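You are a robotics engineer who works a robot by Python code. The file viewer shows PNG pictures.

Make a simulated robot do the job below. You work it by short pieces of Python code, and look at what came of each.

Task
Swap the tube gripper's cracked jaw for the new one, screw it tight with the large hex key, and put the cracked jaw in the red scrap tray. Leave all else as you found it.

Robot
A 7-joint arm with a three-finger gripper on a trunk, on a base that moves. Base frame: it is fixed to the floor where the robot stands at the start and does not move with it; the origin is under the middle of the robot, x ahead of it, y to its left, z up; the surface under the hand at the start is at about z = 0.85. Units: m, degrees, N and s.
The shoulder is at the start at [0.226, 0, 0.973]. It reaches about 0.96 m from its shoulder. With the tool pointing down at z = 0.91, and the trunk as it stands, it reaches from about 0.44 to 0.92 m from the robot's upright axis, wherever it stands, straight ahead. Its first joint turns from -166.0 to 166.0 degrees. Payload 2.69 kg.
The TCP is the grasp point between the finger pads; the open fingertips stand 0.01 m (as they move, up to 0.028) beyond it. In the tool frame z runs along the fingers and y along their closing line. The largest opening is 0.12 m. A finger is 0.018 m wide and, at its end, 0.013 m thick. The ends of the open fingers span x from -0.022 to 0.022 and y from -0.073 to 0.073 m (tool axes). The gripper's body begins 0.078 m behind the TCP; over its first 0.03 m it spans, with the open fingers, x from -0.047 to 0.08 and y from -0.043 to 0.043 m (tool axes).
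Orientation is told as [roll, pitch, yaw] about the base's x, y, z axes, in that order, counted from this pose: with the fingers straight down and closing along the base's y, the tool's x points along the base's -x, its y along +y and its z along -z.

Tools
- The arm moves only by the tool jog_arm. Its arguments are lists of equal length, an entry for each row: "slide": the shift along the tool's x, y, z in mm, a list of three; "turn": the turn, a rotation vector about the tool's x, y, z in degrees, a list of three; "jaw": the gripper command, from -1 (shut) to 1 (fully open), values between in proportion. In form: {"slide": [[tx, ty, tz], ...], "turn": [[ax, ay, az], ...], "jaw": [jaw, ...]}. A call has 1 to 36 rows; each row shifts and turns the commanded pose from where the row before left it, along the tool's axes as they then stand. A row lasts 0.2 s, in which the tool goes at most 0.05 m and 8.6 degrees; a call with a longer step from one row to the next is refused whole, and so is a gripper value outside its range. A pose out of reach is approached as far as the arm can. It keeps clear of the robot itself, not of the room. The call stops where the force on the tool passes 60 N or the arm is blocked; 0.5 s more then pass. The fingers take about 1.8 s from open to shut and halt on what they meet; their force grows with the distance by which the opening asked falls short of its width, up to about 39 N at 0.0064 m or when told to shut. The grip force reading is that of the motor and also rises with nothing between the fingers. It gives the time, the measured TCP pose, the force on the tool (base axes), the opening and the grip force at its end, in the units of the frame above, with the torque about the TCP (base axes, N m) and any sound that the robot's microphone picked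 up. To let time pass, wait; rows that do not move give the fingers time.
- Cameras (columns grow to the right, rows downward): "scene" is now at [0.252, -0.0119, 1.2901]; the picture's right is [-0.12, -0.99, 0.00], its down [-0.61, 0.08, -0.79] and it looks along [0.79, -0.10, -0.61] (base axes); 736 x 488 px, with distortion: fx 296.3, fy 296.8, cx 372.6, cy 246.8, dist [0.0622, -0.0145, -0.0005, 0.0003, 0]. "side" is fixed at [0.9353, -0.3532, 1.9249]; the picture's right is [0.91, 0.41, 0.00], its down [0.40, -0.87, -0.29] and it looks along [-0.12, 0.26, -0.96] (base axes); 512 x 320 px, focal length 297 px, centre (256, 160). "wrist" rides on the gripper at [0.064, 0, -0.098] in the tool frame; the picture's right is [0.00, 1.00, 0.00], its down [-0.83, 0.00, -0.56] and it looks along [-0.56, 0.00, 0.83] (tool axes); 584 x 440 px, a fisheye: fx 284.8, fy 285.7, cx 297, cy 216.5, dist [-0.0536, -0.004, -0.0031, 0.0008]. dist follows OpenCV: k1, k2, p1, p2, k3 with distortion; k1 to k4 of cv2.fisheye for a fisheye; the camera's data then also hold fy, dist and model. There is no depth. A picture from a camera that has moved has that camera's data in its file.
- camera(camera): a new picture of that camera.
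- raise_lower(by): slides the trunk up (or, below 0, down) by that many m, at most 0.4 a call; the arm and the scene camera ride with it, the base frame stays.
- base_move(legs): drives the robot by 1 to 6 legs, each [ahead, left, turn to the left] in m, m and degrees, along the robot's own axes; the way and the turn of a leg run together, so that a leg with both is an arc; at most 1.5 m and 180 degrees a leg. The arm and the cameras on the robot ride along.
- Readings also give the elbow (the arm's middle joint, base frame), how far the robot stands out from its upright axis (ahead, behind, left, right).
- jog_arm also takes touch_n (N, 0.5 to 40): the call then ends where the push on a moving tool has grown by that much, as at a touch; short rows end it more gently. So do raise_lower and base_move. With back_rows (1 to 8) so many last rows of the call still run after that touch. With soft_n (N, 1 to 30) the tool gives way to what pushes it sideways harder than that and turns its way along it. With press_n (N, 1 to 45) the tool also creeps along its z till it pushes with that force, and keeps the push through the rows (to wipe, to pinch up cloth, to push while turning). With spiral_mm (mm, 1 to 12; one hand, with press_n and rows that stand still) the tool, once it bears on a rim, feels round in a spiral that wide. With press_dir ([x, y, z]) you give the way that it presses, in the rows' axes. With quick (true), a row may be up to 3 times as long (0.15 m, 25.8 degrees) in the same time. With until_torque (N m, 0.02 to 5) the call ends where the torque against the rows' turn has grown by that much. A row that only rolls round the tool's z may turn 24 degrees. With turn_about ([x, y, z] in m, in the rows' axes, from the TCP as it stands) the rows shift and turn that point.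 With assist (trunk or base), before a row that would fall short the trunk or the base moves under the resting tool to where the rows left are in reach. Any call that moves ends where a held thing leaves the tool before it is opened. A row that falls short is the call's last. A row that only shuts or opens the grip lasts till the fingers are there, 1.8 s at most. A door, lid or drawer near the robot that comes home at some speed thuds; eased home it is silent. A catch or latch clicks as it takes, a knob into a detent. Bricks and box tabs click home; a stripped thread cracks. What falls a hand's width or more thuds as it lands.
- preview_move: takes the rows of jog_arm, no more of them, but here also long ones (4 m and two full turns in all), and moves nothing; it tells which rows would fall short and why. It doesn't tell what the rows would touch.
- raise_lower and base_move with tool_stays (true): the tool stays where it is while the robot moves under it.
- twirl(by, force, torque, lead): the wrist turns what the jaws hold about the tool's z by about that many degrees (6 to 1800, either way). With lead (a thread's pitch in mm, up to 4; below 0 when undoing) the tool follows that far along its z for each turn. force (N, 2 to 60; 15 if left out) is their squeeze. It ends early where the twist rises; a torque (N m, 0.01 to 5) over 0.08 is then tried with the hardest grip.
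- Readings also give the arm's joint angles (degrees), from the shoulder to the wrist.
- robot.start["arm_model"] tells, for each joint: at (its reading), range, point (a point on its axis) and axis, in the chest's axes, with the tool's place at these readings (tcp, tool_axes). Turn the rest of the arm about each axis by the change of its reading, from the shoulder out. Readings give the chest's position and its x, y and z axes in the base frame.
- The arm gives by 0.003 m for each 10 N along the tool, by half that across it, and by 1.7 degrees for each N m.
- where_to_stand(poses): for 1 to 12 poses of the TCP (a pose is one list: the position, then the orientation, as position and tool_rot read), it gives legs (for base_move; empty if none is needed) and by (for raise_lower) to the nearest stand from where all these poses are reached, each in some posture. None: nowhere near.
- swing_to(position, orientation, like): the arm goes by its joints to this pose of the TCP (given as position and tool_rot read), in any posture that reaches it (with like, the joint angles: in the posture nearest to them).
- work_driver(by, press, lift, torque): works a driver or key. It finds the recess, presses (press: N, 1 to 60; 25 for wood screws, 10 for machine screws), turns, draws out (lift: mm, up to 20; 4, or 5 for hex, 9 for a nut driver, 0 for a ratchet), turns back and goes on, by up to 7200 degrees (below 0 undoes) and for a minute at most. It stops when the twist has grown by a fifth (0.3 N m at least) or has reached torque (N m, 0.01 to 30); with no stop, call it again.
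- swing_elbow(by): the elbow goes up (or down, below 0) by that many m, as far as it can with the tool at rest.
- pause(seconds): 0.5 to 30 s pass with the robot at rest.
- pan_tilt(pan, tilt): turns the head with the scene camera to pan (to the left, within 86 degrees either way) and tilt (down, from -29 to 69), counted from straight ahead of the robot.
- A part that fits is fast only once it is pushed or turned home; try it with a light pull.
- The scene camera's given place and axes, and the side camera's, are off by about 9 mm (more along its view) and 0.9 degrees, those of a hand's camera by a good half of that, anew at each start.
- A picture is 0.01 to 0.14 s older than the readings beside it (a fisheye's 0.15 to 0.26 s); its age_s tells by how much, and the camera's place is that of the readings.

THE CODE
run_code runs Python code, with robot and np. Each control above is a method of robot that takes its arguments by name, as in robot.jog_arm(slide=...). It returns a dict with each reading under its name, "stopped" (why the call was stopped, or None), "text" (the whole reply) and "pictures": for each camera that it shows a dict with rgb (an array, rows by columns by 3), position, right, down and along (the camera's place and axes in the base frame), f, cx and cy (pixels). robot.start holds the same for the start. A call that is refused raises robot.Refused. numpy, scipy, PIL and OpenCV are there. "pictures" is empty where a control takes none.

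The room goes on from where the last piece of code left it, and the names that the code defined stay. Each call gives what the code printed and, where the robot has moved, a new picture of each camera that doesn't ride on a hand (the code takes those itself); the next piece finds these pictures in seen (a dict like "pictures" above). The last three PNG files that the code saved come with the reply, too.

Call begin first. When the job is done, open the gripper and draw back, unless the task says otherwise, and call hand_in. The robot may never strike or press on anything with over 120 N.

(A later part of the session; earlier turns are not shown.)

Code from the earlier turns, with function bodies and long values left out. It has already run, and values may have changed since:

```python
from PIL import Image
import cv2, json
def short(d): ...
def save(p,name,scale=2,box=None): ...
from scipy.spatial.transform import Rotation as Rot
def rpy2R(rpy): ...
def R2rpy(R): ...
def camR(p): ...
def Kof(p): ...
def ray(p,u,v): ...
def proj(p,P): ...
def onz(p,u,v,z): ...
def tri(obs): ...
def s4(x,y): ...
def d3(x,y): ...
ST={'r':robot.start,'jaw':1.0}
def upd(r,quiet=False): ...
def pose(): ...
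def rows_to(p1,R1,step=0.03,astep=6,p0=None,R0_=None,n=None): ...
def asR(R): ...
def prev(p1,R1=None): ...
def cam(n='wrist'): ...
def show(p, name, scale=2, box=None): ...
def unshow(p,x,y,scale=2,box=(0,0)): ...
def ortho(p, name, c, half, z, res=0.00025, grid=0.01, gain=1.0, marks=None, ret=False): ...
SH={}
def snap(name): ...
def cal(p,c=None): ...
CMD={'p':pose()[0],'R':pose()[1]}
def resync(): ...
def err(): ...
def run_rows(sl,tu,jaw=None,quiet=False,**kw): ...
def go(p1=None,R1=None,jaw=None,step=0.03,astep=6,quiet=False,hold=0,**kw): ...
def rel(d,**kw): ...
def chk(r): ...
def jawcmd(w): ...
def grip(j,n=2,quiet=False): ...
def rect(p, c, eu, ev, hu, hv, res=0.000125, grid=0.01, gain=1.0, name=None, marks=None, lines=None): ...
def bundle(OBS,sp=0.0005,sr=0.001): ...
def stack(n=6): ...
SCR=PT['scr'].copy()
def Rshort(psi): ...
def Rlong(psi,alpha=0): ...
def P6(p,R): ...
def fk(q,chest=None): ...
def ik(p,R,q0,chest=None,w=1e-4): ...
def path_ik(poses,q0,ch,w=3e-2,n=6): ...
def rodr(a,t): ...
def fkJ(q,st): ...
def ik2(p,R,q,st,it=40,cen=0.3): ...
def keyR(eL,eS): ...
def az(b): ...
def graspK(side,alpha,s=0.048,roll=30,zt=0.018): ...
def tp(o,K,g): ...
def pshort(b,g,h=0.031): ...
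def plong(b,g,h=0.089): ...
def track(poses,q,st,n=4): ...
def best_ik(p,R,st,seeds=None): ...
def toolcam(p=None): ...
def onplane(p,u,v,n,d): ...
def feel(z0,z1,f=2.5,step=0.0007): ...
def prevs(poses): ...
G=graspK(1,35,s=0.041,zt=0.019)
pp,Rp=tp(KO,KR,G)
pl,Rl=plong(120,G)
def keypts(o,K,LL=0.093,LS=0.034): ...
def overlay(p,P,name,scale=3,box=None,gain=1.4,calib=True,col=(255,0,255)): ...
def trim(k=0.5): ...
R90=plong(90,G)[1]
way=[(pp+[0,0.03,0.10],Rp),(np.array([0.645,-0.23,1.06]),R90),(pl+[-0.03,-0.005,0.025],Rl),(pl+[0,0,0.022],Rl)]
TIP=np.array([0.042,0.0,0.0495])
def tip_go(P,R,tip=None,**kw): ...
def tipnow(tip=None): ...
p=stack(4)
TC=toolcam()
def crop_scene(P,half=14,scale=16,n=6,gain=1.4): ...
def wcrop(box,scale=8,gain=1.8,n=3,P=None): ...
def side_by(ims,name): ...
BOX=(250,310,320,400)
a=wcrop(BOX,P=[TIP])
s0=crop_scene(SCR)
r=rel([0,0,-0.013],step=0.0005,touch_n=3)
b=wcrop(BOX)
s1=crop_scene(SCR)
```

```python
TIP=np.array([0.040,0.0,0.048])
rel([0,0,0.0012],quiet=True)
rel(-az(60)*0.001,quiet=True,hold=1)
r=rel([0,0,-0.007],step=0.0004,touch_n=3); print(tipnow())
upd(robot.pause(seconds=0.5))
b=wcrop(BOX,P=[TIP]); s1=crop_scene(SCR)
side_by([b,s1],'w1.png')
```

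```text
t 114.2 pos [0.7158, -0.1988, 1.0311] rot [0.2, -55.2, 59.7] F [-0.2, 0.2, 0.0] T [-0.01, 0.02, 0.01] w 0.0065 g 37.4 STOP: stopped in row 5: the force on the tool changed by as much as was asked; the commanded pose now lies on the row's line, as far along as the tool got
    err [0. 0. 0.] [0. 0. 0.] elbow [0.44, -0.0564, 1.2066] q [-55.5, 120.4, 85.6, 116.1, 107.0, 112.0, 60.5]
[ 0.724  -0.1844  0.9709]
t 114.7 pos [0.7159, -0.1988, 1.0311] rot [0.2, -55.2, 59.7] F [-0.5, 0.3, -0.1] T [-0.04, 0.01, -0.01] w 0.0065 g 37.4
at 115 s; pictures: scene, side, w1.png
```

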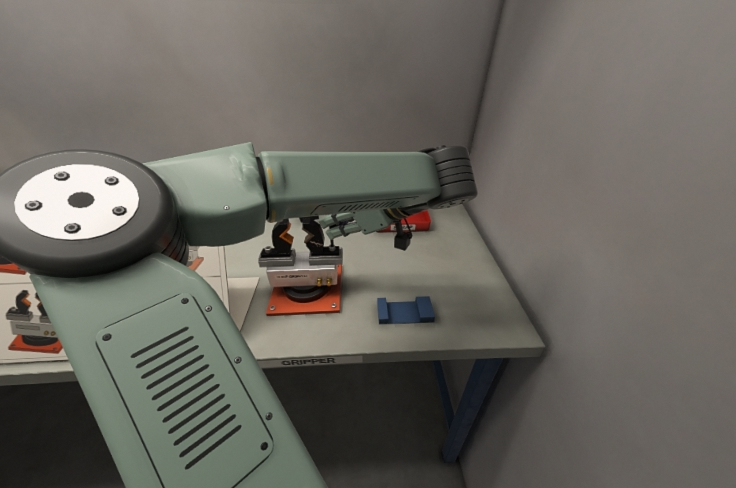

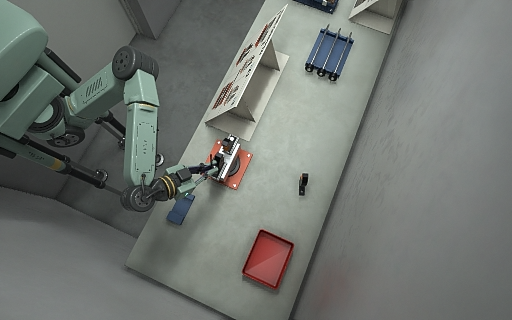

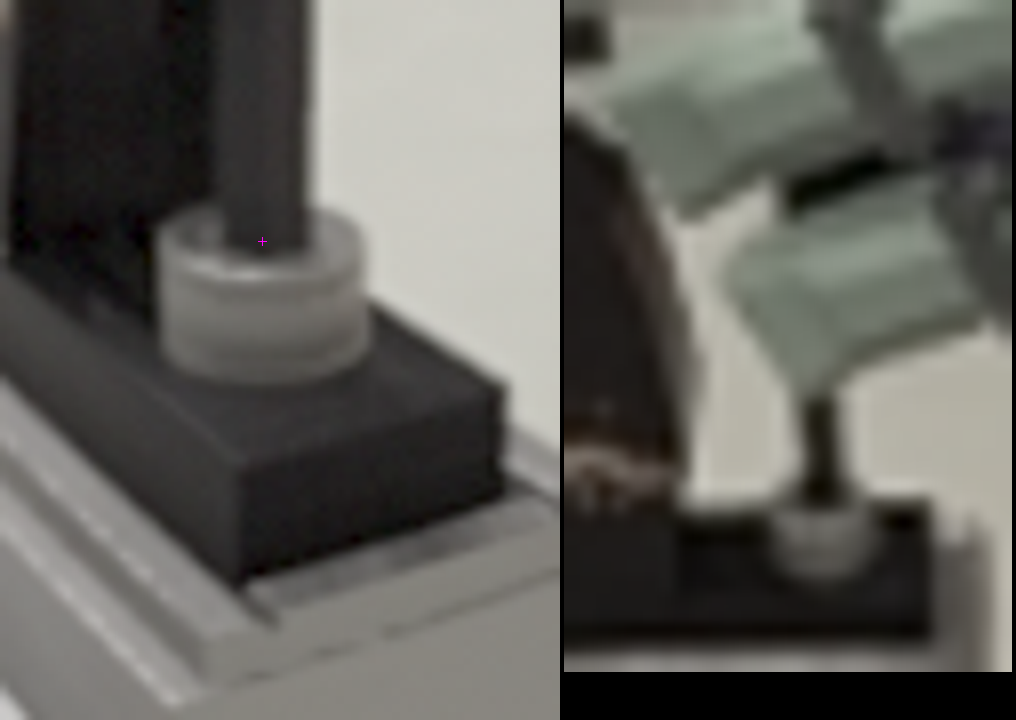

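```python
def twist(degs,tip=None,n=None,step=2.0,**kw):
    tip=TIP if tip is None else tip
    up=CMD['R'].T@np.array([0,0,1.]); tu=[]
    for d in np.atleast_1d(degs):
        k=max(1,int(np.ceil(abs(d)/step))); tu+=[(up*d/k).tolist()]*k
    if 'press_n' in kw: kw['press_dir']=(-up).tolist()
    return run_rows([[0,0,0]]*len(tu),tu,turn_about=list(map(float,tip)),**kw)
r=twist([0,0,0,0,0],press_n=5); print(tipnow()); print(r['text'].split('\n')[-1])
r=twist([-8],step=1,press_n=5); print(tipnow())
b=wcrop(BOX,P=[TIP]); s1=crop_scene(SCR)
side_by([b,s1],'w1.png')
```

```text
t 115.8 pos [0.7157, -0.199, 1.031] rot [0.0, -55.5, 59.7] F [0.1, 0.6, 5.1] T [0.08, -0.08, -0.01] w 0.0065 g 37.8  
[ 0.7242 -0.1844  0.9708]
head pan, tilt: [4.9, 37.9]
t 117.8 pos [0.7132, -0.1989, 1.0315] rot [-0.1, -55.3, 52.1] F [0.9, -1.5, 4.6] T [-0.04, -0.11, -0.04] w 0.0065 g 37.4  
[ 0.7235 -0.1858  0.9713]
at 118 s; pictures: scene, side, w1.png
```

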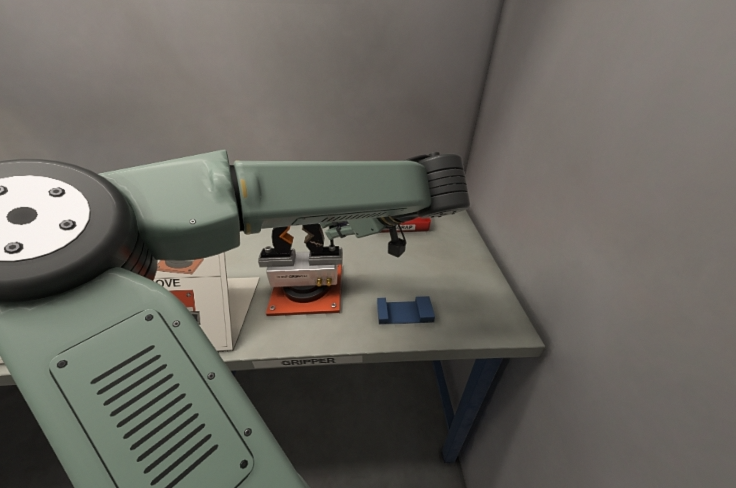

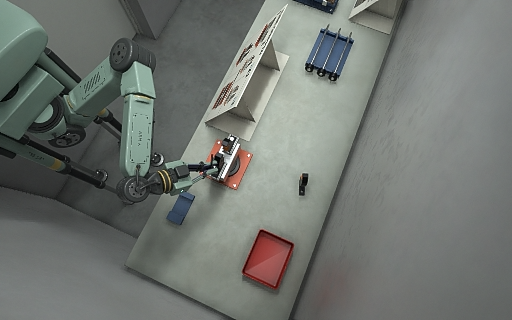

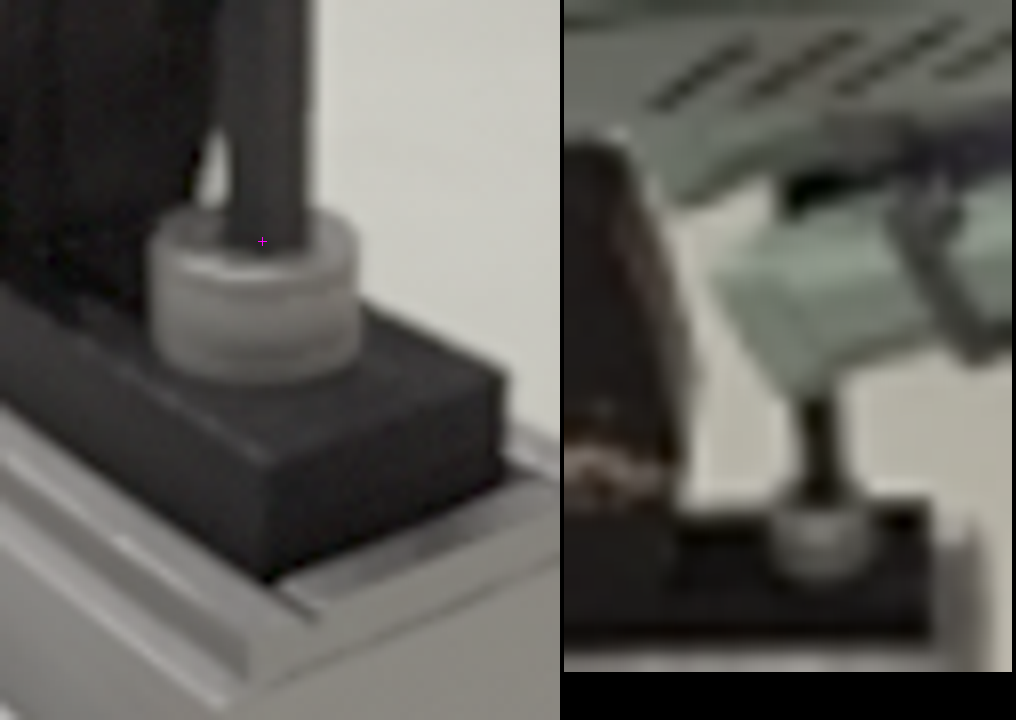

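```python
def hexfit(p,c,rs=(0.0026,0.0040),search=0.0015,name=None):
    q=cal(p); g=cv2.cvtColor(p['rgb'],cv2.COLOR_RGB2GRAY).astype(np.float32); g=np.log(g+8)
    th=np.radians(np.arange(0,360,5))
    def ring(c,r):
        P=np.c_[c[0]+np.outer(r,np.cos(th)).ravel(),c[1]+np.outer(r,np.sin(th)).ravel(),np.full(len(r)*len(th),c[2])]
        uv=proj(q,P).astype(np.float32); return cv2.remap(g,uv[:,0][None],uv[:,1][None],cv2.INTER_CUBIC).reshape(len(r),len(th))
    best=None
    for dx in np.arange(-search,search+1e-6,0.0001):
        for dy in np.arange(-search,search+1e-6,0.0001):
            cc=np.array(c)+[dx,dy,0]; a=ring(cc,np.array([0.0026,0.0039])); s=np.mean(np.tanh((a[1]-a[0])*3))
            if best is None or s>best[0]: best=(s,cc)
    cc=best[1]; r=np.linspace(*rs,8); a=ring(cc,r).mean(0); h=np.mean(-a*np.exp(6j*th))
    return cc,round(float(np.degrees(np.angle(h))/6),1),round(float(abs(h)),4)
for n in ('f5','f1','f4','f2','closed','f0'):
    print(n,*hexfit(SH[n],SCR))
ims=[rect(cal(SH[n]),SCR,[0,-1,0],[1,0,0],0.008,0.008,res=0.00004,grid=0,gain=1) for n in ('f5','f1','closed')]
def stretch(im,lo_=15,hi_=97):
    g=im.astype(float).mean(2); a,b=np.percentile(g[100:300,100:300],[1,99]); g=np.clip((g-a)/(b-a),0,1)*255; return np.dstack([g]*3).astype(np.uint8)
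side_by([stretch(i) for i in ims],'o1.png')
```

```text
f5 [ 0.7253 -0.1847  0.9725] 14.9 0.0129
f1 [ 0.7246 -0.1859  0.9725] 11.5 0.0156
f4 [ 0.7253 -0.1853  0.9725] -22.4 0.009
f2 [ 0.7245 -0.1841  0.9725] 12.9 0.0078
closed [ 0.7242 -0.1861  0.9725] 25.6 0.0086
f0 [ 0.7253 -0.1844  0.9725] -27.2 0.0028
at 118 s; pictures: o1.png
```

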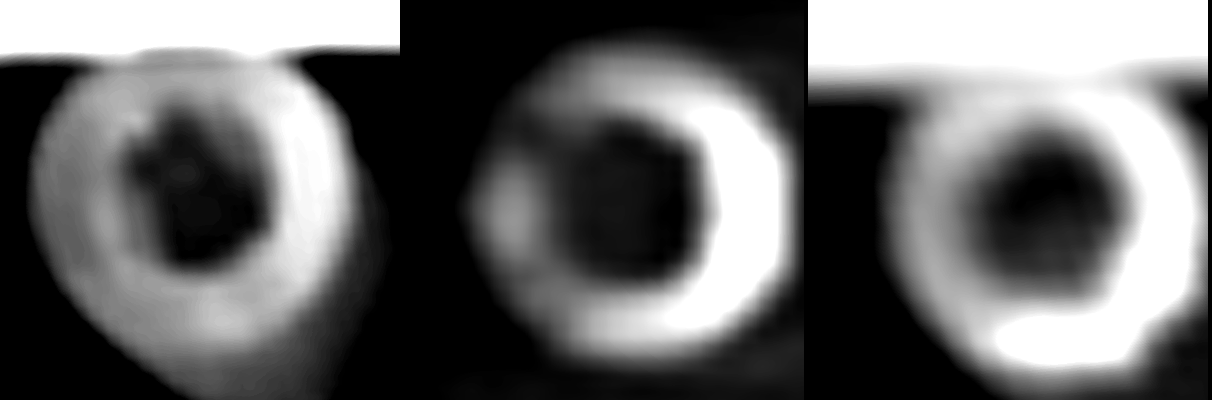

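```python
rel([0,0,0.003],quiet=True)
P0=np.array([0.7243,-0.1843,0.9735])
def Rb(b): return plong(b,G)[1]
prevs([(P0-Rb(b)@TIP,Rb(b)) for b in (125,135,145)])
r=tip_go(P0,Rb(133),astep=3,hold=1); print(tipnow())
b=wcrop(BOX,P=[TIP]); s1=crop_scene(SCR)
side_by([b,s1],'w1.png')
```

```text
every row is in reach
t 120.2 pos [0.721, -0.1999, 1.0304] rot [-0.1, -55.0, 73.0] F [1.1, 0.7, 1.4] T [0.01, 0.03, 0.01] w 0.0065 g 37.6  
    err [ 1.5  0.1 -3.4] [-0.02 -0.05 -0.08] elbow [0.4597, -0.0914, 1.2203] q [-48.3, 123.8, 93.2, 106.5, 99.6, 115.4, 52.6]
[ 0.7259 -0.1843  0.9701]
at 120 s; pictures: scene, side, w1.png
```

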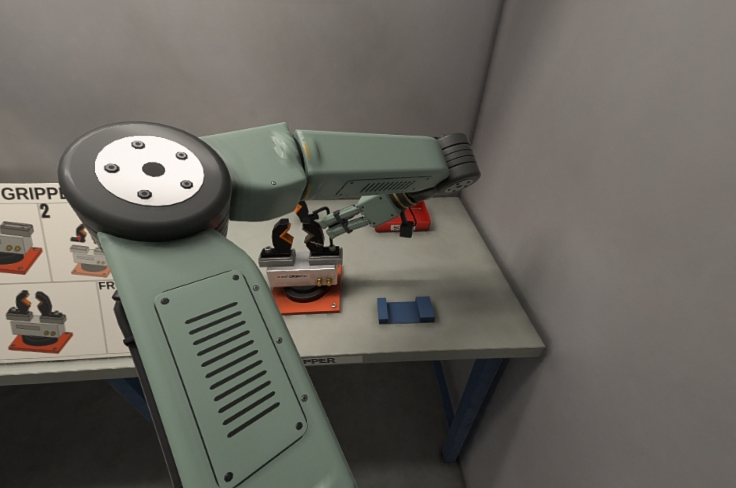

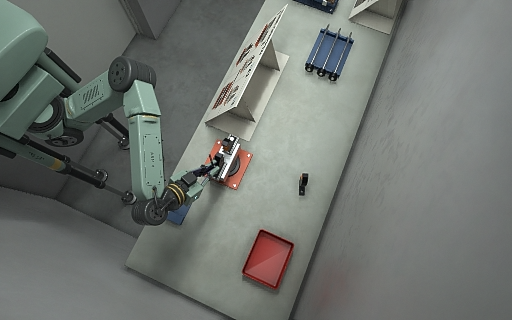

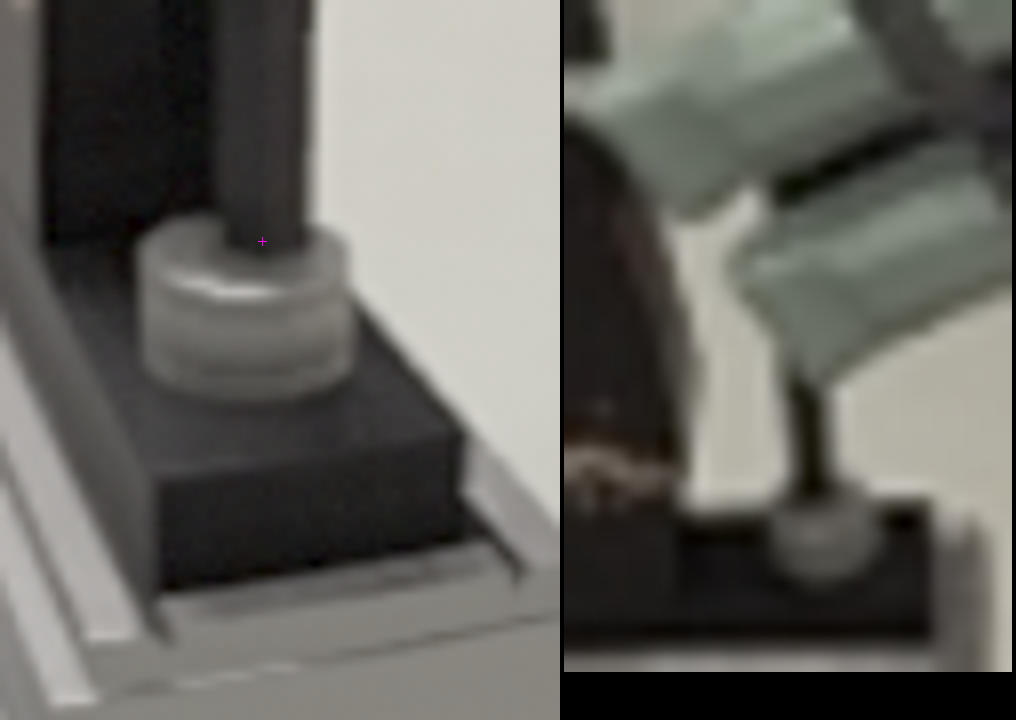

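```python
def resync():
    p,R=pose(); r=ST['r']; F=np.array(r.get('mean force',r['wrist_force']),float); T=np.array(r['torque'],float)
    if np.linalg.norm(F)<1.5: F=F*0
    if np.linalg.norm(T)<0.1: T=T*0
    CMD['p']=p-R@(np.array([0.00015,0.00015,0.0003])*(R.T@F)); CMD['R']=Rot.from_rotvec(-np.radians(1.7*T)).as_matrix()@R
CMD['p']=CMD['p']+np.array([0.0007,0,-0.0028])
rel([0,0,0.002],quiet=True)
rel(-az(-17)*0.0012-az(73)*0.0013,quiet=True,hold=1)
r=rel([0,0,-0.007],step=0.0004,touch_n=3); print(tipnow())
upd(robot.pause(seconds=0.5))
b=wcrop(BOX,P=[TIP]); s1=crop_scene(SCR)
side_by([b,s1],'w1.png')
```

```text
!! ['out of reach, approached as far as the arm can: row 1 (row 1: joint 2, 6 at its end (1 is at the shoulder); short by 0.003 m and 0.0 degrees)']
t 123.2 pos [0.7227, -0.1968, 1.0318] rot [-0.3, -54.4, 73.2] F [0.0, 0.8, -0.2] T [-0.01, 0.02, -0.02] w 0.0065 g 37.8 STOP: stopped in row 8: the force on the tool changed by as much as was asked; the commanded pose now lies on the row's line, as far along as the tool got
    err [0. 0. 0.] [0. 0. 0.] elbow [0.4594, -0.088, 1.2204] q [-48.8, 123.7, 92.8, 106.6, 99.4, 115.1, 52.7]
[ 0.7275 -0.1818  0.9713]
t 123.7 pos [0.7227, -0.1968, 1.0318] rot [-0.3, -54.3, 73.3] F [0.5, 0.0, 0.5] T [0.0, -0.01, -0.01] w 0.0065 g 37.8
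at 124 s; pictures: scene, side, w1.png
```

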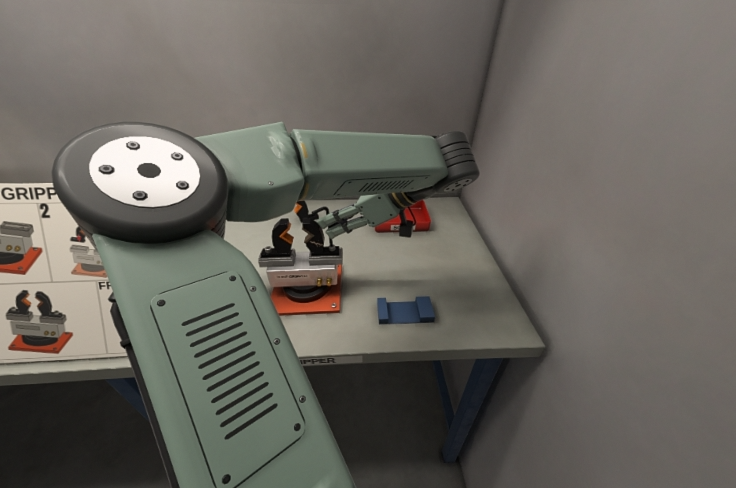

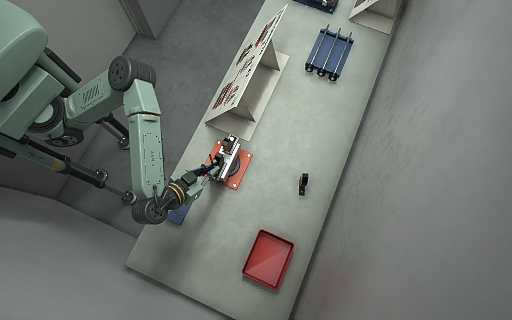

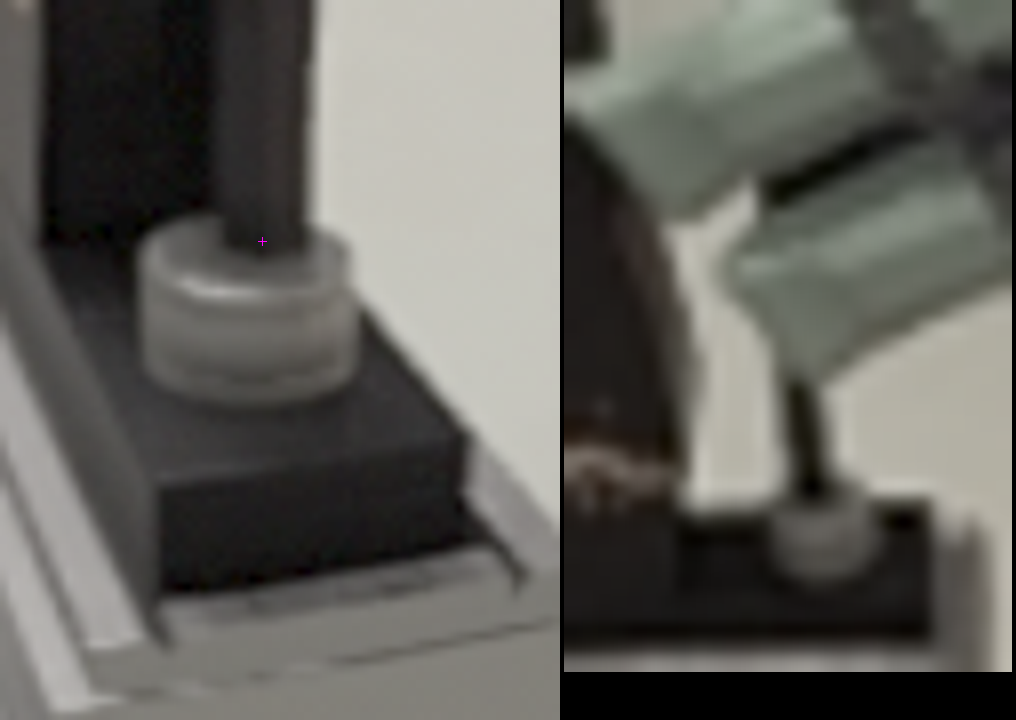

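```python
r=tip_go(np.array([0.7275,-0.182,0.975]),Rb(129),astep=2)
r=tip_go(np.array([0.724,-0.187,0.990]),Rb(120),astep=3,step=0.005)
for st in [(-0.012,-0.24,-6,1.035),(-0.012,-0.27,-6,1.035),(-0.012,-0.24,-18,1.035),(-0.012,-0.27,-15,1.035),(-0.012,-0.27,-25,1.035),(-0.012,-0.27,-35,1.035)]:
    print(st)
    for b in (120,135,150):
        print('  ',b,*best_ik(P0-Rb(b)@TIP,Rb(b),st))
```

```text
t 124.5 pos [0.7209, -0.1975, 1.0343] rot [0.1, -55.0, 69.1] F [-1.0, 0.9, 0.2] T [0.05, 0.02, -0.06] w 0.0065 g 37.3  
    err [-0.7 -0.2 -1. ] [0.02 0.05 0.18] elbow [0.4519, -0.0812, 1.2228] q [-50.6, 123.8, 91.1, 109.1, 101.2, 113.8, 55.1]
t 125.6 pos [0.7143, -0.2028, 1.0499] rot [0.0, -54.9, 60.1] F [-0.4, -0.1, -0.1] T [-0.02, 0.01, 0.02] w 0.0065 g 38.0  
    err [-1.5 -1.6 -0.4] [-0.09  0.05  0.1 ] elbow [0.4338, -0.0584, 1.2241] q [-55.9, 123.8, 84.8, 114.9, 103.8, 110.7, 61.2]
(-0.012, -0.24, -6, 1.035)
   120 [-54. 120.  87. 116. 107. 111.  59.] 0.0 4 [ 0.44 -0.05  1.22] [ 0.62 -0.37  1.17]
   135 [-46. 124.  96. 105.  98. 115.  51.] 0.0 0 [ 0.46 -0.1   1.23] [ 0.67 -0.39  1.17]
   150 [-37. 124. 107.  93.  88. 115.  44.] 0.036 0 [ 0.49 -0.13  1.23] [ 0.73 -0.39  1.15]
(-0.012, -0.27, -6, 1.035)
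   120 [-59. 119.  86. 117. 109. 110.  62.] 0.0 5 [ 0.43 -0.06  1.21] [ 0.62 -0.37  1.17]
   135 [-51. 123.  95. 106. 101. 114.  53.] 0.0 1 [ 0.45 -0.11  1.23] [ 0.67 -0.39  1.17]
   150 [-42. 124. 105.  94.  91. 115.  46.] 0.026 0 [ 0.47 -0.14  1.23] [ 0.73 -0.39  1.16]
(-0.012, -0.24, -18, 1.035)
   120 [-72. 118.  86. 115. 111. 108.  65.] 0.0 6 [ 0.41 -0.07  1.21] [ 0.62 -0.37  1.17]
   135 [-64. 122.  95. 105. 103. 113.  55.] 0.0 2 [ 0.44 -0.11  1.22] [ 0.67 -0.39  1.17]
   150 [-55. 124. 105.  93.  93. 115.  48.] 0.016 0 [ 0.46 -0.15  1.23] [ 0.73 -0.39  1.16]
(-0.012, -0.27, -15, 1.035)
   120 [-73. 117.  85. 116. 113. 108.  66.] 0.0 7 [ 0.4  -0.08  1.2 ] [ 0.62 -0.37  1.17]
   135 [-64. 122.  94. 106. 104. 113.  57.] 0.0 2 [ 0.43 -0.12  1.22] [ 0.67 -0.39  1.17]
   150 [-55. 124. 104.  94.  95. 115.  49.] 0.01 0 [ 0.46 -0.16  1.23] [ 0.73 -0.39  1.16]
(-0.012, -0.27, -25, 1.035)
   120 [-86. 115.  85. 114. 116. 105.  71.] 0.0 9 [ 0.38 -0.1   1.19] [ 0.62 -0.37  1.17]
   135 [-77. 120.  93. 104. 108. 110.  61.] 0.0 4 [ 0.41 -0.14  1.21] [ 0.67 -0.39  1.17]
   150 [-68. 123. 103.  92.  99. 114.  54.] 0.0 1 [ 0.44 -0.18  1.22] [ 0.72 -0.39  1.17]
(-0.012, -0.27, -35, 1.035)
   120 [-98. 113.  86. 110. 120. 102.  76.] 0.0 11 [ 0.35 -0.12  1.18] [ 0.62 -0.37  1.17]
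   135 [-89. 118.  94. 100. 112. 108.  66.] 0.0 6 [ 0.39 -0.16  1.2 ] [ 0.67 -0.39  1.17]
   150 [-79. 121. 104.  87. 103. 112.  59.] 0.0 3 [ 0.42 -0.21  1.21] [ 0.72 -0.39  1.17]
at 126 s; pictures: scene, side
```

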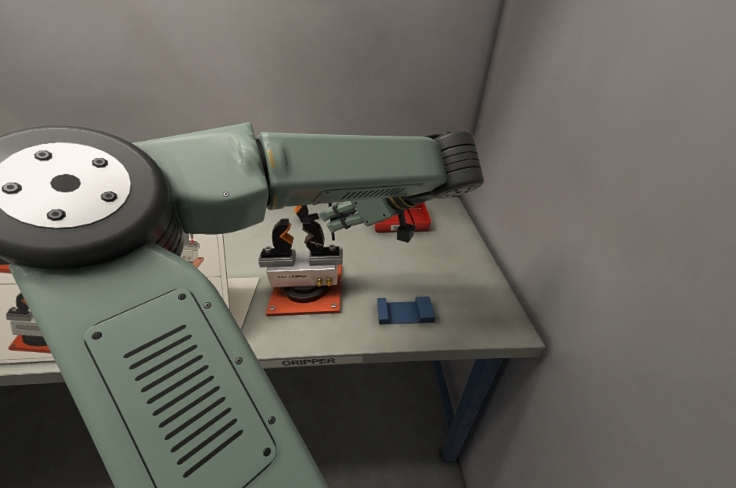

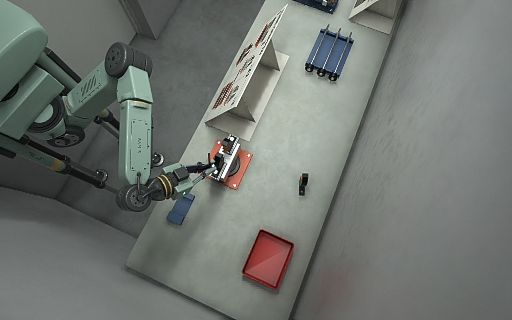

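```python
chk(rel([-0.035,0,0.0],step=0.01))
r=upd(robot.raise_lower(by=0.01,tool_stays=True))
r=upd(robot.base_move(legs=[[0.003,-0.025,0],[0,0,-19]],tool_stays=True)); print(r['text']); resync()
upd(robot.pan_tilt(pan=26,tilt=38),True)
prevs([(P0+[0,0,0.02]-Rb(125)@TIP,Rb(125))]+[(P0-Rb(b)@TIP,Rb(b)) for b in (115,125,135,145)]);
```

```text
t 126.8 pos [0.6782, -0.2022, 1.0502] rot [-0.1, -55.1, 59.9] F [-0.6, -0.2, -0.6] T [-0.03, 0.0, 0.03] w 0.0065 g 38.0  
    err [-2.6 -1.  -0.1] [ 0.06 -0.1  -0.18] elbow [0.4214, -0.0499, 1.228] q [-59.3, 124.0, 80.8, 121.3, 101.1, 113.0, 57.8]
t 127.6 pos [0.6781, -0.2031, 1.0488] rot [0.0, -55.0, 60.2] F [0.4, 0.2, 0.3] T [0.03, 0.0, -0.04] w 0.0065 g 37.6  
t 129.5 pos [0.678, -0.2036, 1.049] rot [0.3, -55.3, 59.7] F [-0.7, 0.2, 0.3] T [-0.01, 0.04, 0.03] w 0.0065 g 37.4  
time_s: 129.5
position: [0.678, -0.2036, 1.049]
tool_rot: [0.3, -55.3, 59.7]
wrist_force: [-0.7, 0.2, 0.3]
torque: [-0.01, 0.04, 0.03]
gripper_width: 0.0065
grasp_force: 37.4
joint angles: [-68.9, 122.8, 80.8, 123.0, 104.5, 110.2, 61.0]
elbow: [0.3948, -0.0662, 1.2297]
trunk travel left (down, up): [-0.607, 0.006]
robot x, y, heading: [-0.0097, -0.2683, -9.6]
stands out: [0.692, 0.306, 0.343, 0.306]
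chest position: [0.1128, -0.2881, 1.0301]
chest axes: [[0.9862, -0.1655, -0.0002], [0.1655, 0.9862, 0.0005], [0.0001, -0.0005, 1.0]]
head pan, tilt: [4.9, 37.9]
cut short: leg 2
every row is in reach
at 131 s; pictures: scene, side
```

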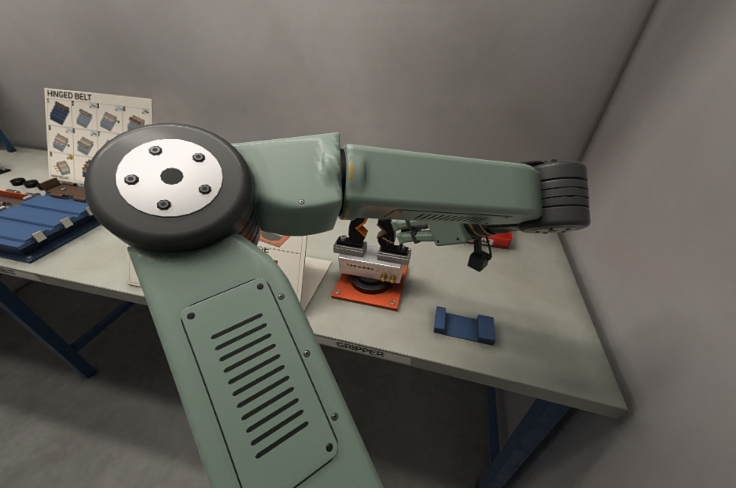

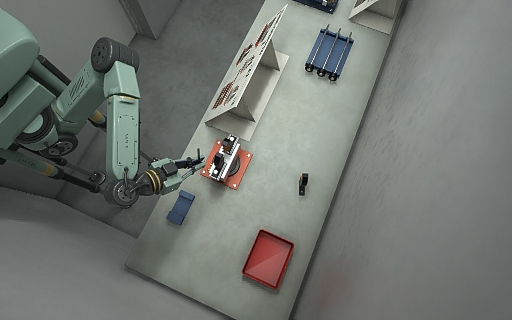

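```python
chk(tip_go(P0+[0,-0.003,0.014],Rb(124),astep=3,step=0.01))
chk(tip_go(P0+[0,-0.003,0.010],Rb(131),astep=3,step=0.01))
r=upd(robot.base_move(legs=[[0,0,-8]],tool_stays=True)); print(r['joint angles'],r['robot x, y, heading'],r['text'].split('\n')[-1]); resync()
chk(tip_go(P0+[0,0,0.001],Rb(133),astep=3,step=0.003,hold=1)); print(tipnow())
b=wcrop(BOX,P=[TIP]); s1=crop_scene(SCR)
side_by([b,s1],'w1.png')
```

```text
t 132.0 pos [0.7164, -0.2016, 1.0479] rot [0.1, -54.9, 64.1] F [-0.5, 0.6, -0.5] T [-0.01, -0.03, 0.03] w 0.0065 g 37.7  
    err [-0.7  0.4  0.1] [-0.06  0.1   0.18] elbow [0.4212, -0.0841, 1.224] q [-62.7, 122.4, 86.4, 113.6, 105.6, 110.1, 61.8]
t 133.0 pos [0.7195, -0.2016, 1.043] rot [0.1, -54.8, 71.0] F [1.2, 0.9, -0.1] T [0.0, 0.0, 0.0] w 0.0065 g 37.4  
    err [ 0.5  1.2 -0.8] [-0.17  0.12  0.08] elbow [0.4394, -0.1008, 1.2217] q [-58.6, 122.1, 89.5, 109.0, 103.8, 113.9, 57.8]
t 134.8 pos [0.7195, -0.1997, 1.044] rot [0.4, -55.0, 71.1] F [-0.9, 0.8, 0.8] T [-0.03, 0.0, -0.01] w 0.0065 g 37.6  
[-69.7, 121.8, 89.9, 108.0, 105.8, 111.6, 61.0] [-0.0108, -0.2701, -17.3] head pan, tilt: [25.9, 37.9]
t 135.8 pos [0.7195, -0.1993, 1.0349] rot [0.5, -55.0, 72.6] F [0.1, 0.3, 0.0] T [-0.01, -0.01, 0.0] w 0.0065 g 38.1  
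    err [-0.   0.7  0.1] [0.08 0.27 0.01] elbow [0.4271, -0.1136, 1.2142] q [-68.7, 121.1, 91.3, 107.6, 105.8, 112.2, 59.2]
[ 0.724  -0.1835  0.9746]
at 136 s; pictures: scene, side, w1.png
```

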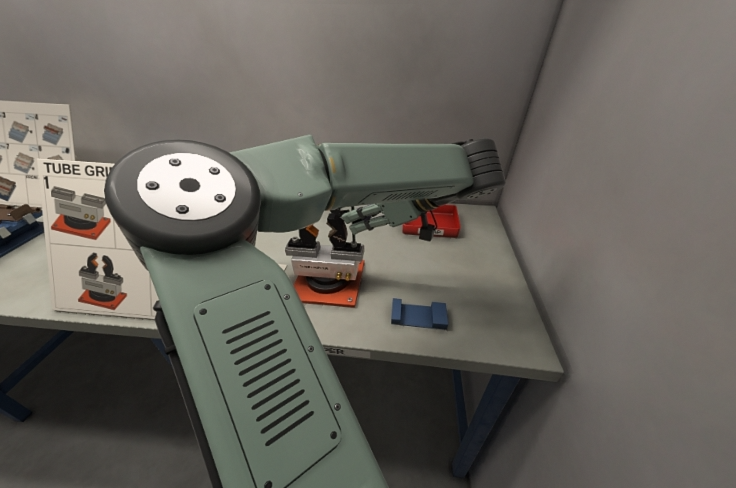

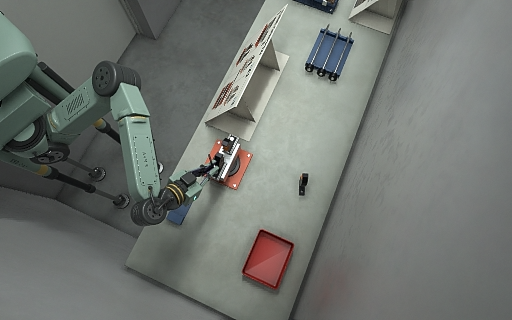

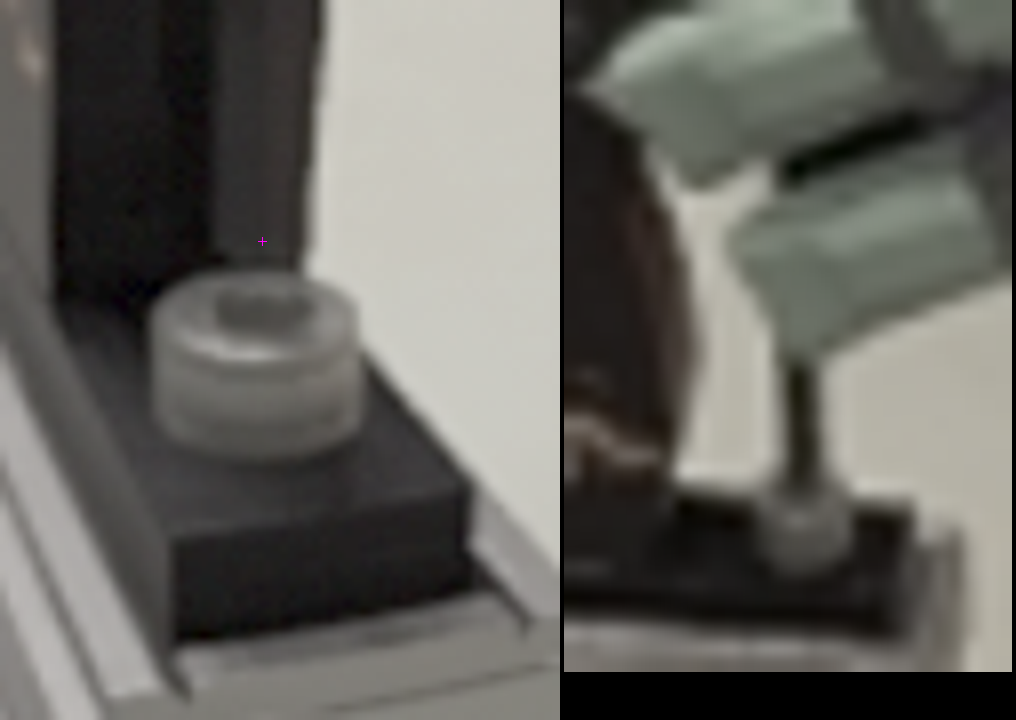

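```python
rel(-az(-17)*0.0004,quiet=True,hold=1)
r=rel([0,0,-0.010],step=0.0005,touch_n=3); print(tipnow())
a=wcrop(BOX,P=[TIP])
if tipnow()[2]>0.9685:
    r=twist([0]*4,press_n=7,spiral_mm=2); print(tipnow()); print(r['text'])
b=wcrop(BOX,P=[TIP]); s1=crop_scene(SCR)
side_by([a,b,s1],'w1.png')
```

```text
t 139.3 pos [0.7203, -0.1987, 1.0305] rot [0.4, -55.1, 72.5] F [-0.3, 0.9, 0.5] T [0.03, -0.04, -0.01] w 0.0065 g 37.4 STOP: stopped in row 12: the force on the tool changed by as much as was asked; the commanded pose now lies on the row's line, as far along as the tool got
    err [0. 0. 0.] [0. 0. 0.] elbow [0.4289, -0.116, 1.2154] q [-68.7, 120.9, 91.6, 107.9, 106.0, 112.1, 58.8]
[ 0.7249 -0.1829  0.9702]
t 155.7 pos [0.7182, -0.1996, 1.0261] rot [-1.2, -55.6, 72.0] F [-0.2, 0.5, -0.1] T [0.02, -0.03, -0.03] w 0.0065 g 37.1 STOP: stopped in row 4: it sank and bears again, or is held from two sides; the commanded pose is now the measured one
[ 0.7244 -0.1837  0.966 ]
time_s: 155.7
position: [0.7182, -0.1996, 1.0261]
tool_rot: [-1.2, -55.6, 72.0]
wrist_force: [-0.2, 0.5, -0.1]
mean force: [0.0, 1.75, 6.7]
torque: [0.02, -0.03, -0.03]
gripper_width: 0.0065
grasp_force: 37.1
joint angles: [-69.9, 121.9, 92.1, 110.3, 106.4, 109.7, 57.9]
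elbow: [0.4214, -0.1137, 1.221]
joints allow a turn about the tool's z of: [0.0, -230.0]
the tool went since the first touch: [-0.0016, -0.0005, -0.0043]
trunk travel left (down, up): [-0.606, 0.007]
robot x, y, heading: [-0.0108, -0.2702, -17.3]
stands out: [0.721, 0.306, 0.355, 0.306]
chest position: [0.1088, -0.3047, 1.0294]
chest axes: [[0.9542, -0.2992, 0.0], [0.2992, 0.9542, -0.0001], [0.0, 0.0001, 1.0]]
head pan, tilt: [25.9, 37.9]
stopped in row 4: it sank and bears again, or is held from two sides; the commanded pose is now the measured one
at 156 s; pictures: scene, side, w1.png
```

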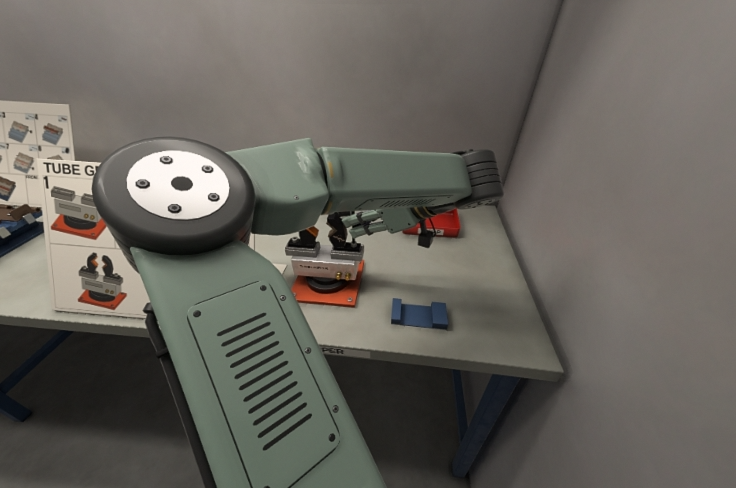

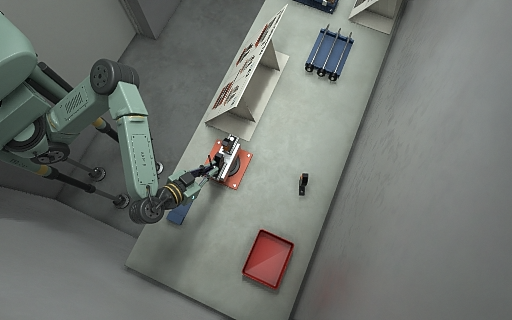

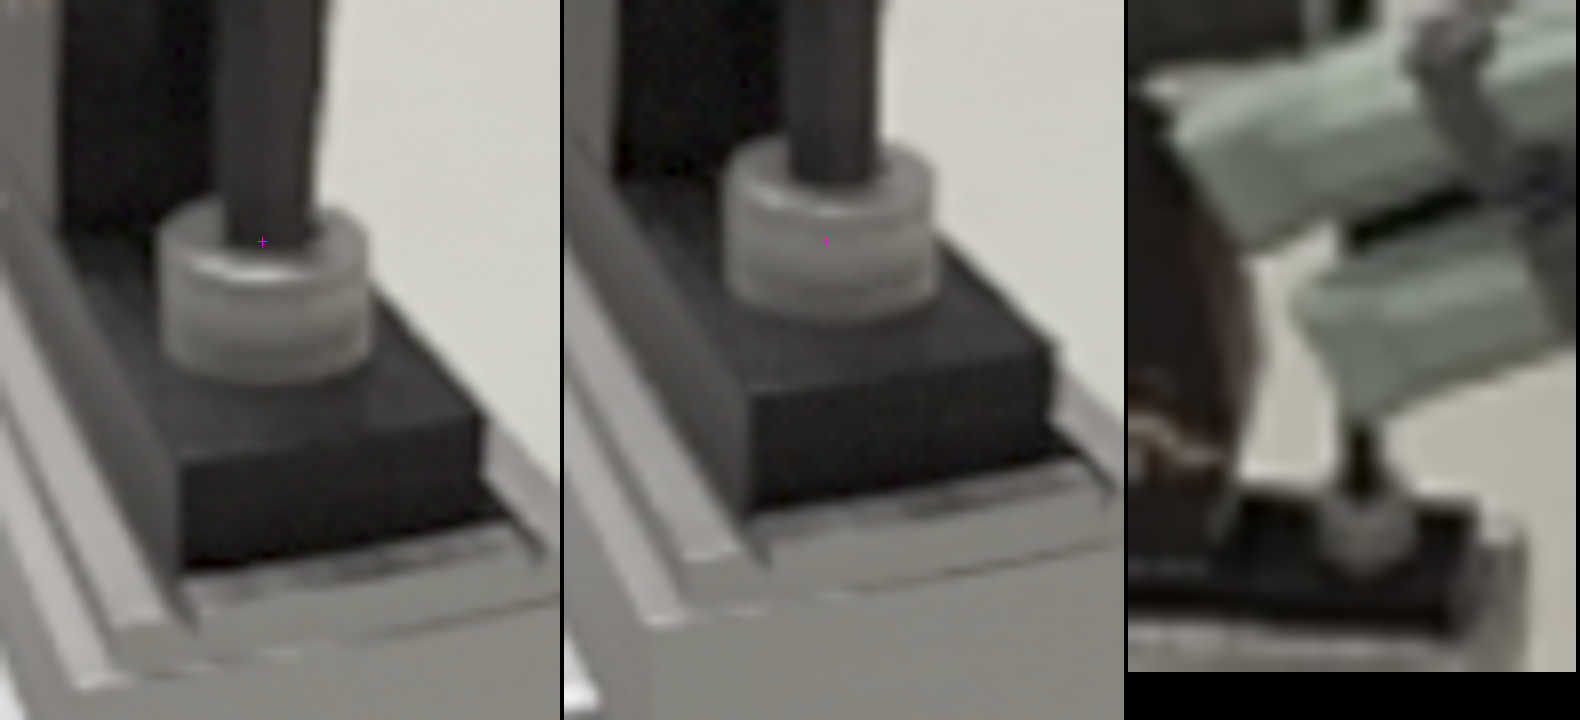

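```python
def resync(F=None):
    p,R=pose(); r=ST['r']; F=np.array(r['wrist_force'],float); T=np.array(r['torque'],float)
    if np.linalg.norm(F)<1.8: F=F*0
    if np.linalg.norm(T)<0.1: T=T*0
    CMD['p']=p-R@(np.array([0.00015,0.00015,0.0003])*(R.T@F)); CMD['R']=Rot.from_rotvec(-np.radians(1.7*T)).as_matrix()@R
resync()
INS0=(CMD['p'].copy(),CMD['R'].copy(),dict(ST['r']))
print('key dir',CMD['R']@np.array([np.cos(np.radians(35)),0,np.sin(np.radians(35))]))
def tiltstep(v,tip=None):
    tip=TIP if tip is None else tip
    r=run_rows([[0,0,0]]*4,[list(map(float,v))]+[[0,0,0]]*3,turn_about=list(map(float,tip)),quiet=True)
    p,R=pose(); F=np.array(r.get('mean force',r['wrist_force'])); T=np.array(r['torque'])-np.cross(R@tip,F)
    print(r['tool_rot'],'F',F.round(1),'T about tip',T.round(2),'tool',(R.T@T).round(2)); return r,T
n=0
for i in range(5):
    r,T=tiltstep([0,-1.2,0]); n+=1
    if r['bad'] or np.linalg.norm(T)>0.15: break
for i in range(n): tiltstep([0,1.2,0])
```

```text
key dir [ 0.0146  0.0061 -0.9999]
[-1.0, -56.6, 71.8] F [-1.   0.1 -0.6] T about tip [-0.04 -0.03 -0.08] tool [0.09 0.02 0.01]
[-1.0, -57.9, 71.9] F [-0.6  1.5  0.7] T about tip [-0.03  0.02 -0.05] tool [0.04 0.04 0.03]
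[-0.6, -59.0, 71.5] F [-1.1  3.3  1. ] T about tip [-0.18  0.04 -0.13] tool [0.12 0.19 0.05]
[-1.2, -58.2, 72.3] F [0.1 2.  0.3] T about tip [-0.07  0.03 -0.03] tool [0.03 0.07 0.02]
[-1.2, -57.1, 72.5] F [-0.1  1.2  0.3] T about tip [ 0.02 -0.02  0.01] tool [-0.   -0.03 -0.02]
[-0.8, -55.6, 72.0] F [-1.4  0.8  0.6] T about tip [-0.04  0.    0.01] tool [-0.01  0.03 -0.02]
at 161 s; pictures: scene, side
```

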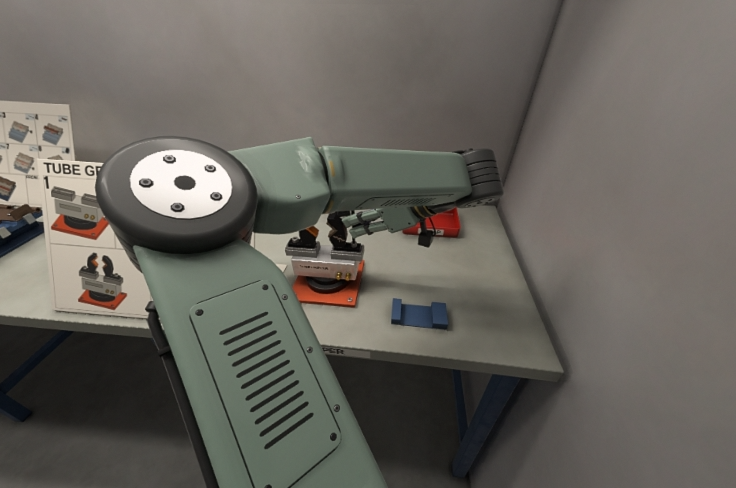

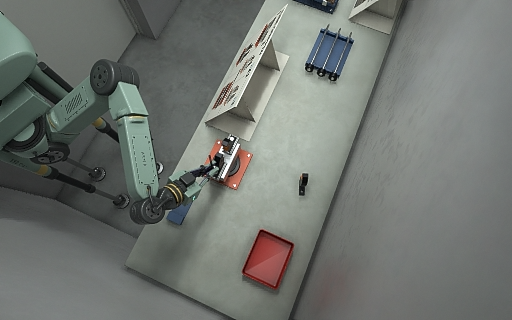

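```python
INS=(CMD['p'].copy(),CMD['R'].copy())
grip(jawcmd(0.013),4)
upd(robot.pause(seconds=1.0))
a=wcrop((220,130,350,380),scale=4)
Image.fromarray(a).save('w1.png')
prevs([(CMD['p']-az(45)*0.01*k-CMD['R'][:,2]*0,CMD['R']) for k in (1,)]);
prevs([(CMD['p']-az(72)*0.03,CMD['R'])]);
```

```text
t 162.2 pos [0.7196, -0.1999, 1.0269] rot [-0.8, -55.6, 72.0] F [0.8, 0.6, 0.5] T [0.02, 0.0, -0.01] w 0.0127 g 0.2  
t 163.2 pos [0.7196, -0.1999, 1.0269] rot [-0.8, -55.6, 72.0] F [-0.4, 0.0, 0.2] T [0.0, -0.02, -0.01] w 0.0127 g 0.0  
every row is in reach
every row is in reach
at 163 s; pictures: scene, side, w1.png
```

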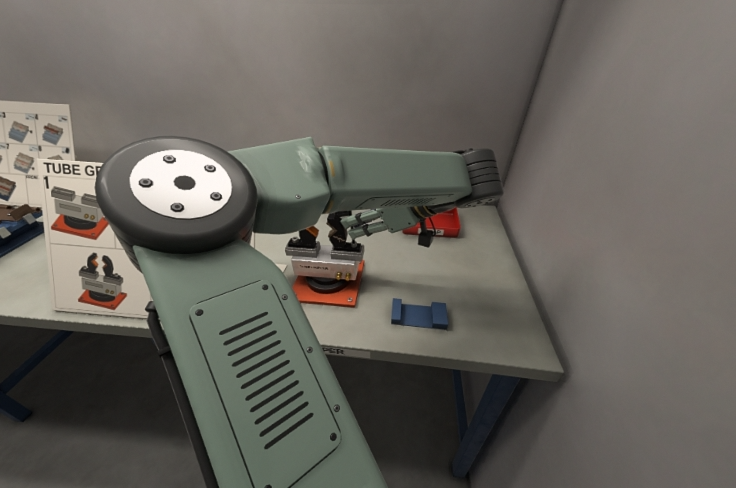

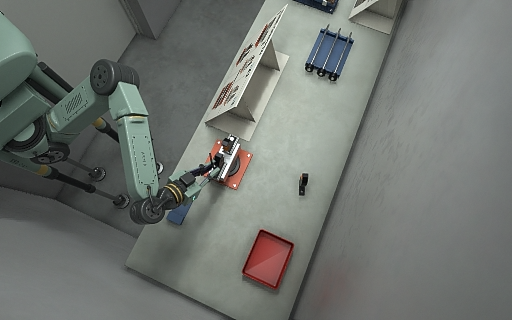

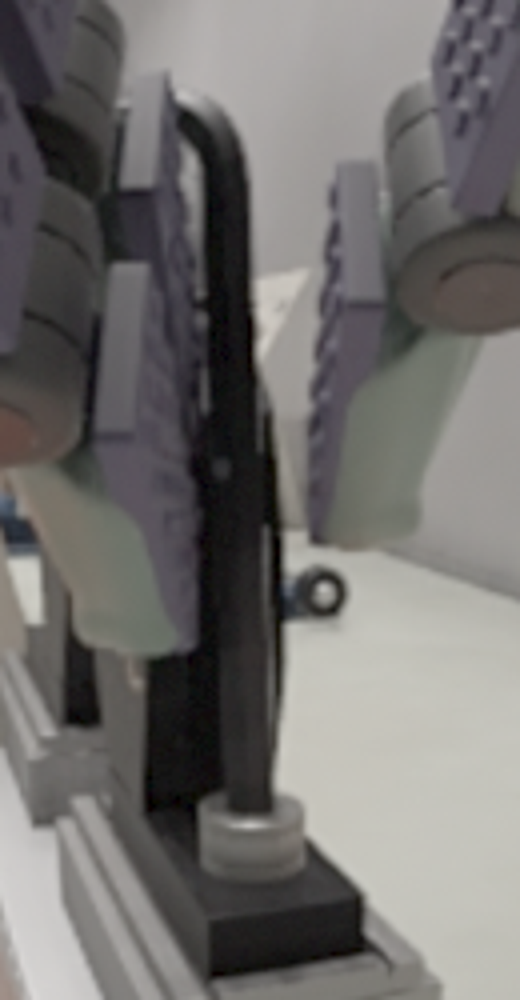

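```python
grip(jawcmd(0.018),3)
upd(robot.pause(seconds=2.0))
b=wcrop((220,130,350,380),scale=4)
side_by([a,b],'w1.png')
```

```text
t 164.2 pos [0.7196, -0.1999, 1.0269] rot [-0.8, -55.6, 72.0] F [0.9, -0.3, -0.2] T [0.01, 0.0, -0.01] w 0.0181 g 0.0  
t 166.4 pos [0.7196, -0.1999, 1.0269] rot [-0.8, -55.6, 72.0] F [-0.2, -0.1, 0.3] T [-0.01, 0.01, 0.01] w 0.0181 g 0.1
at 166 s; pictures: scene, side, w1.png
```

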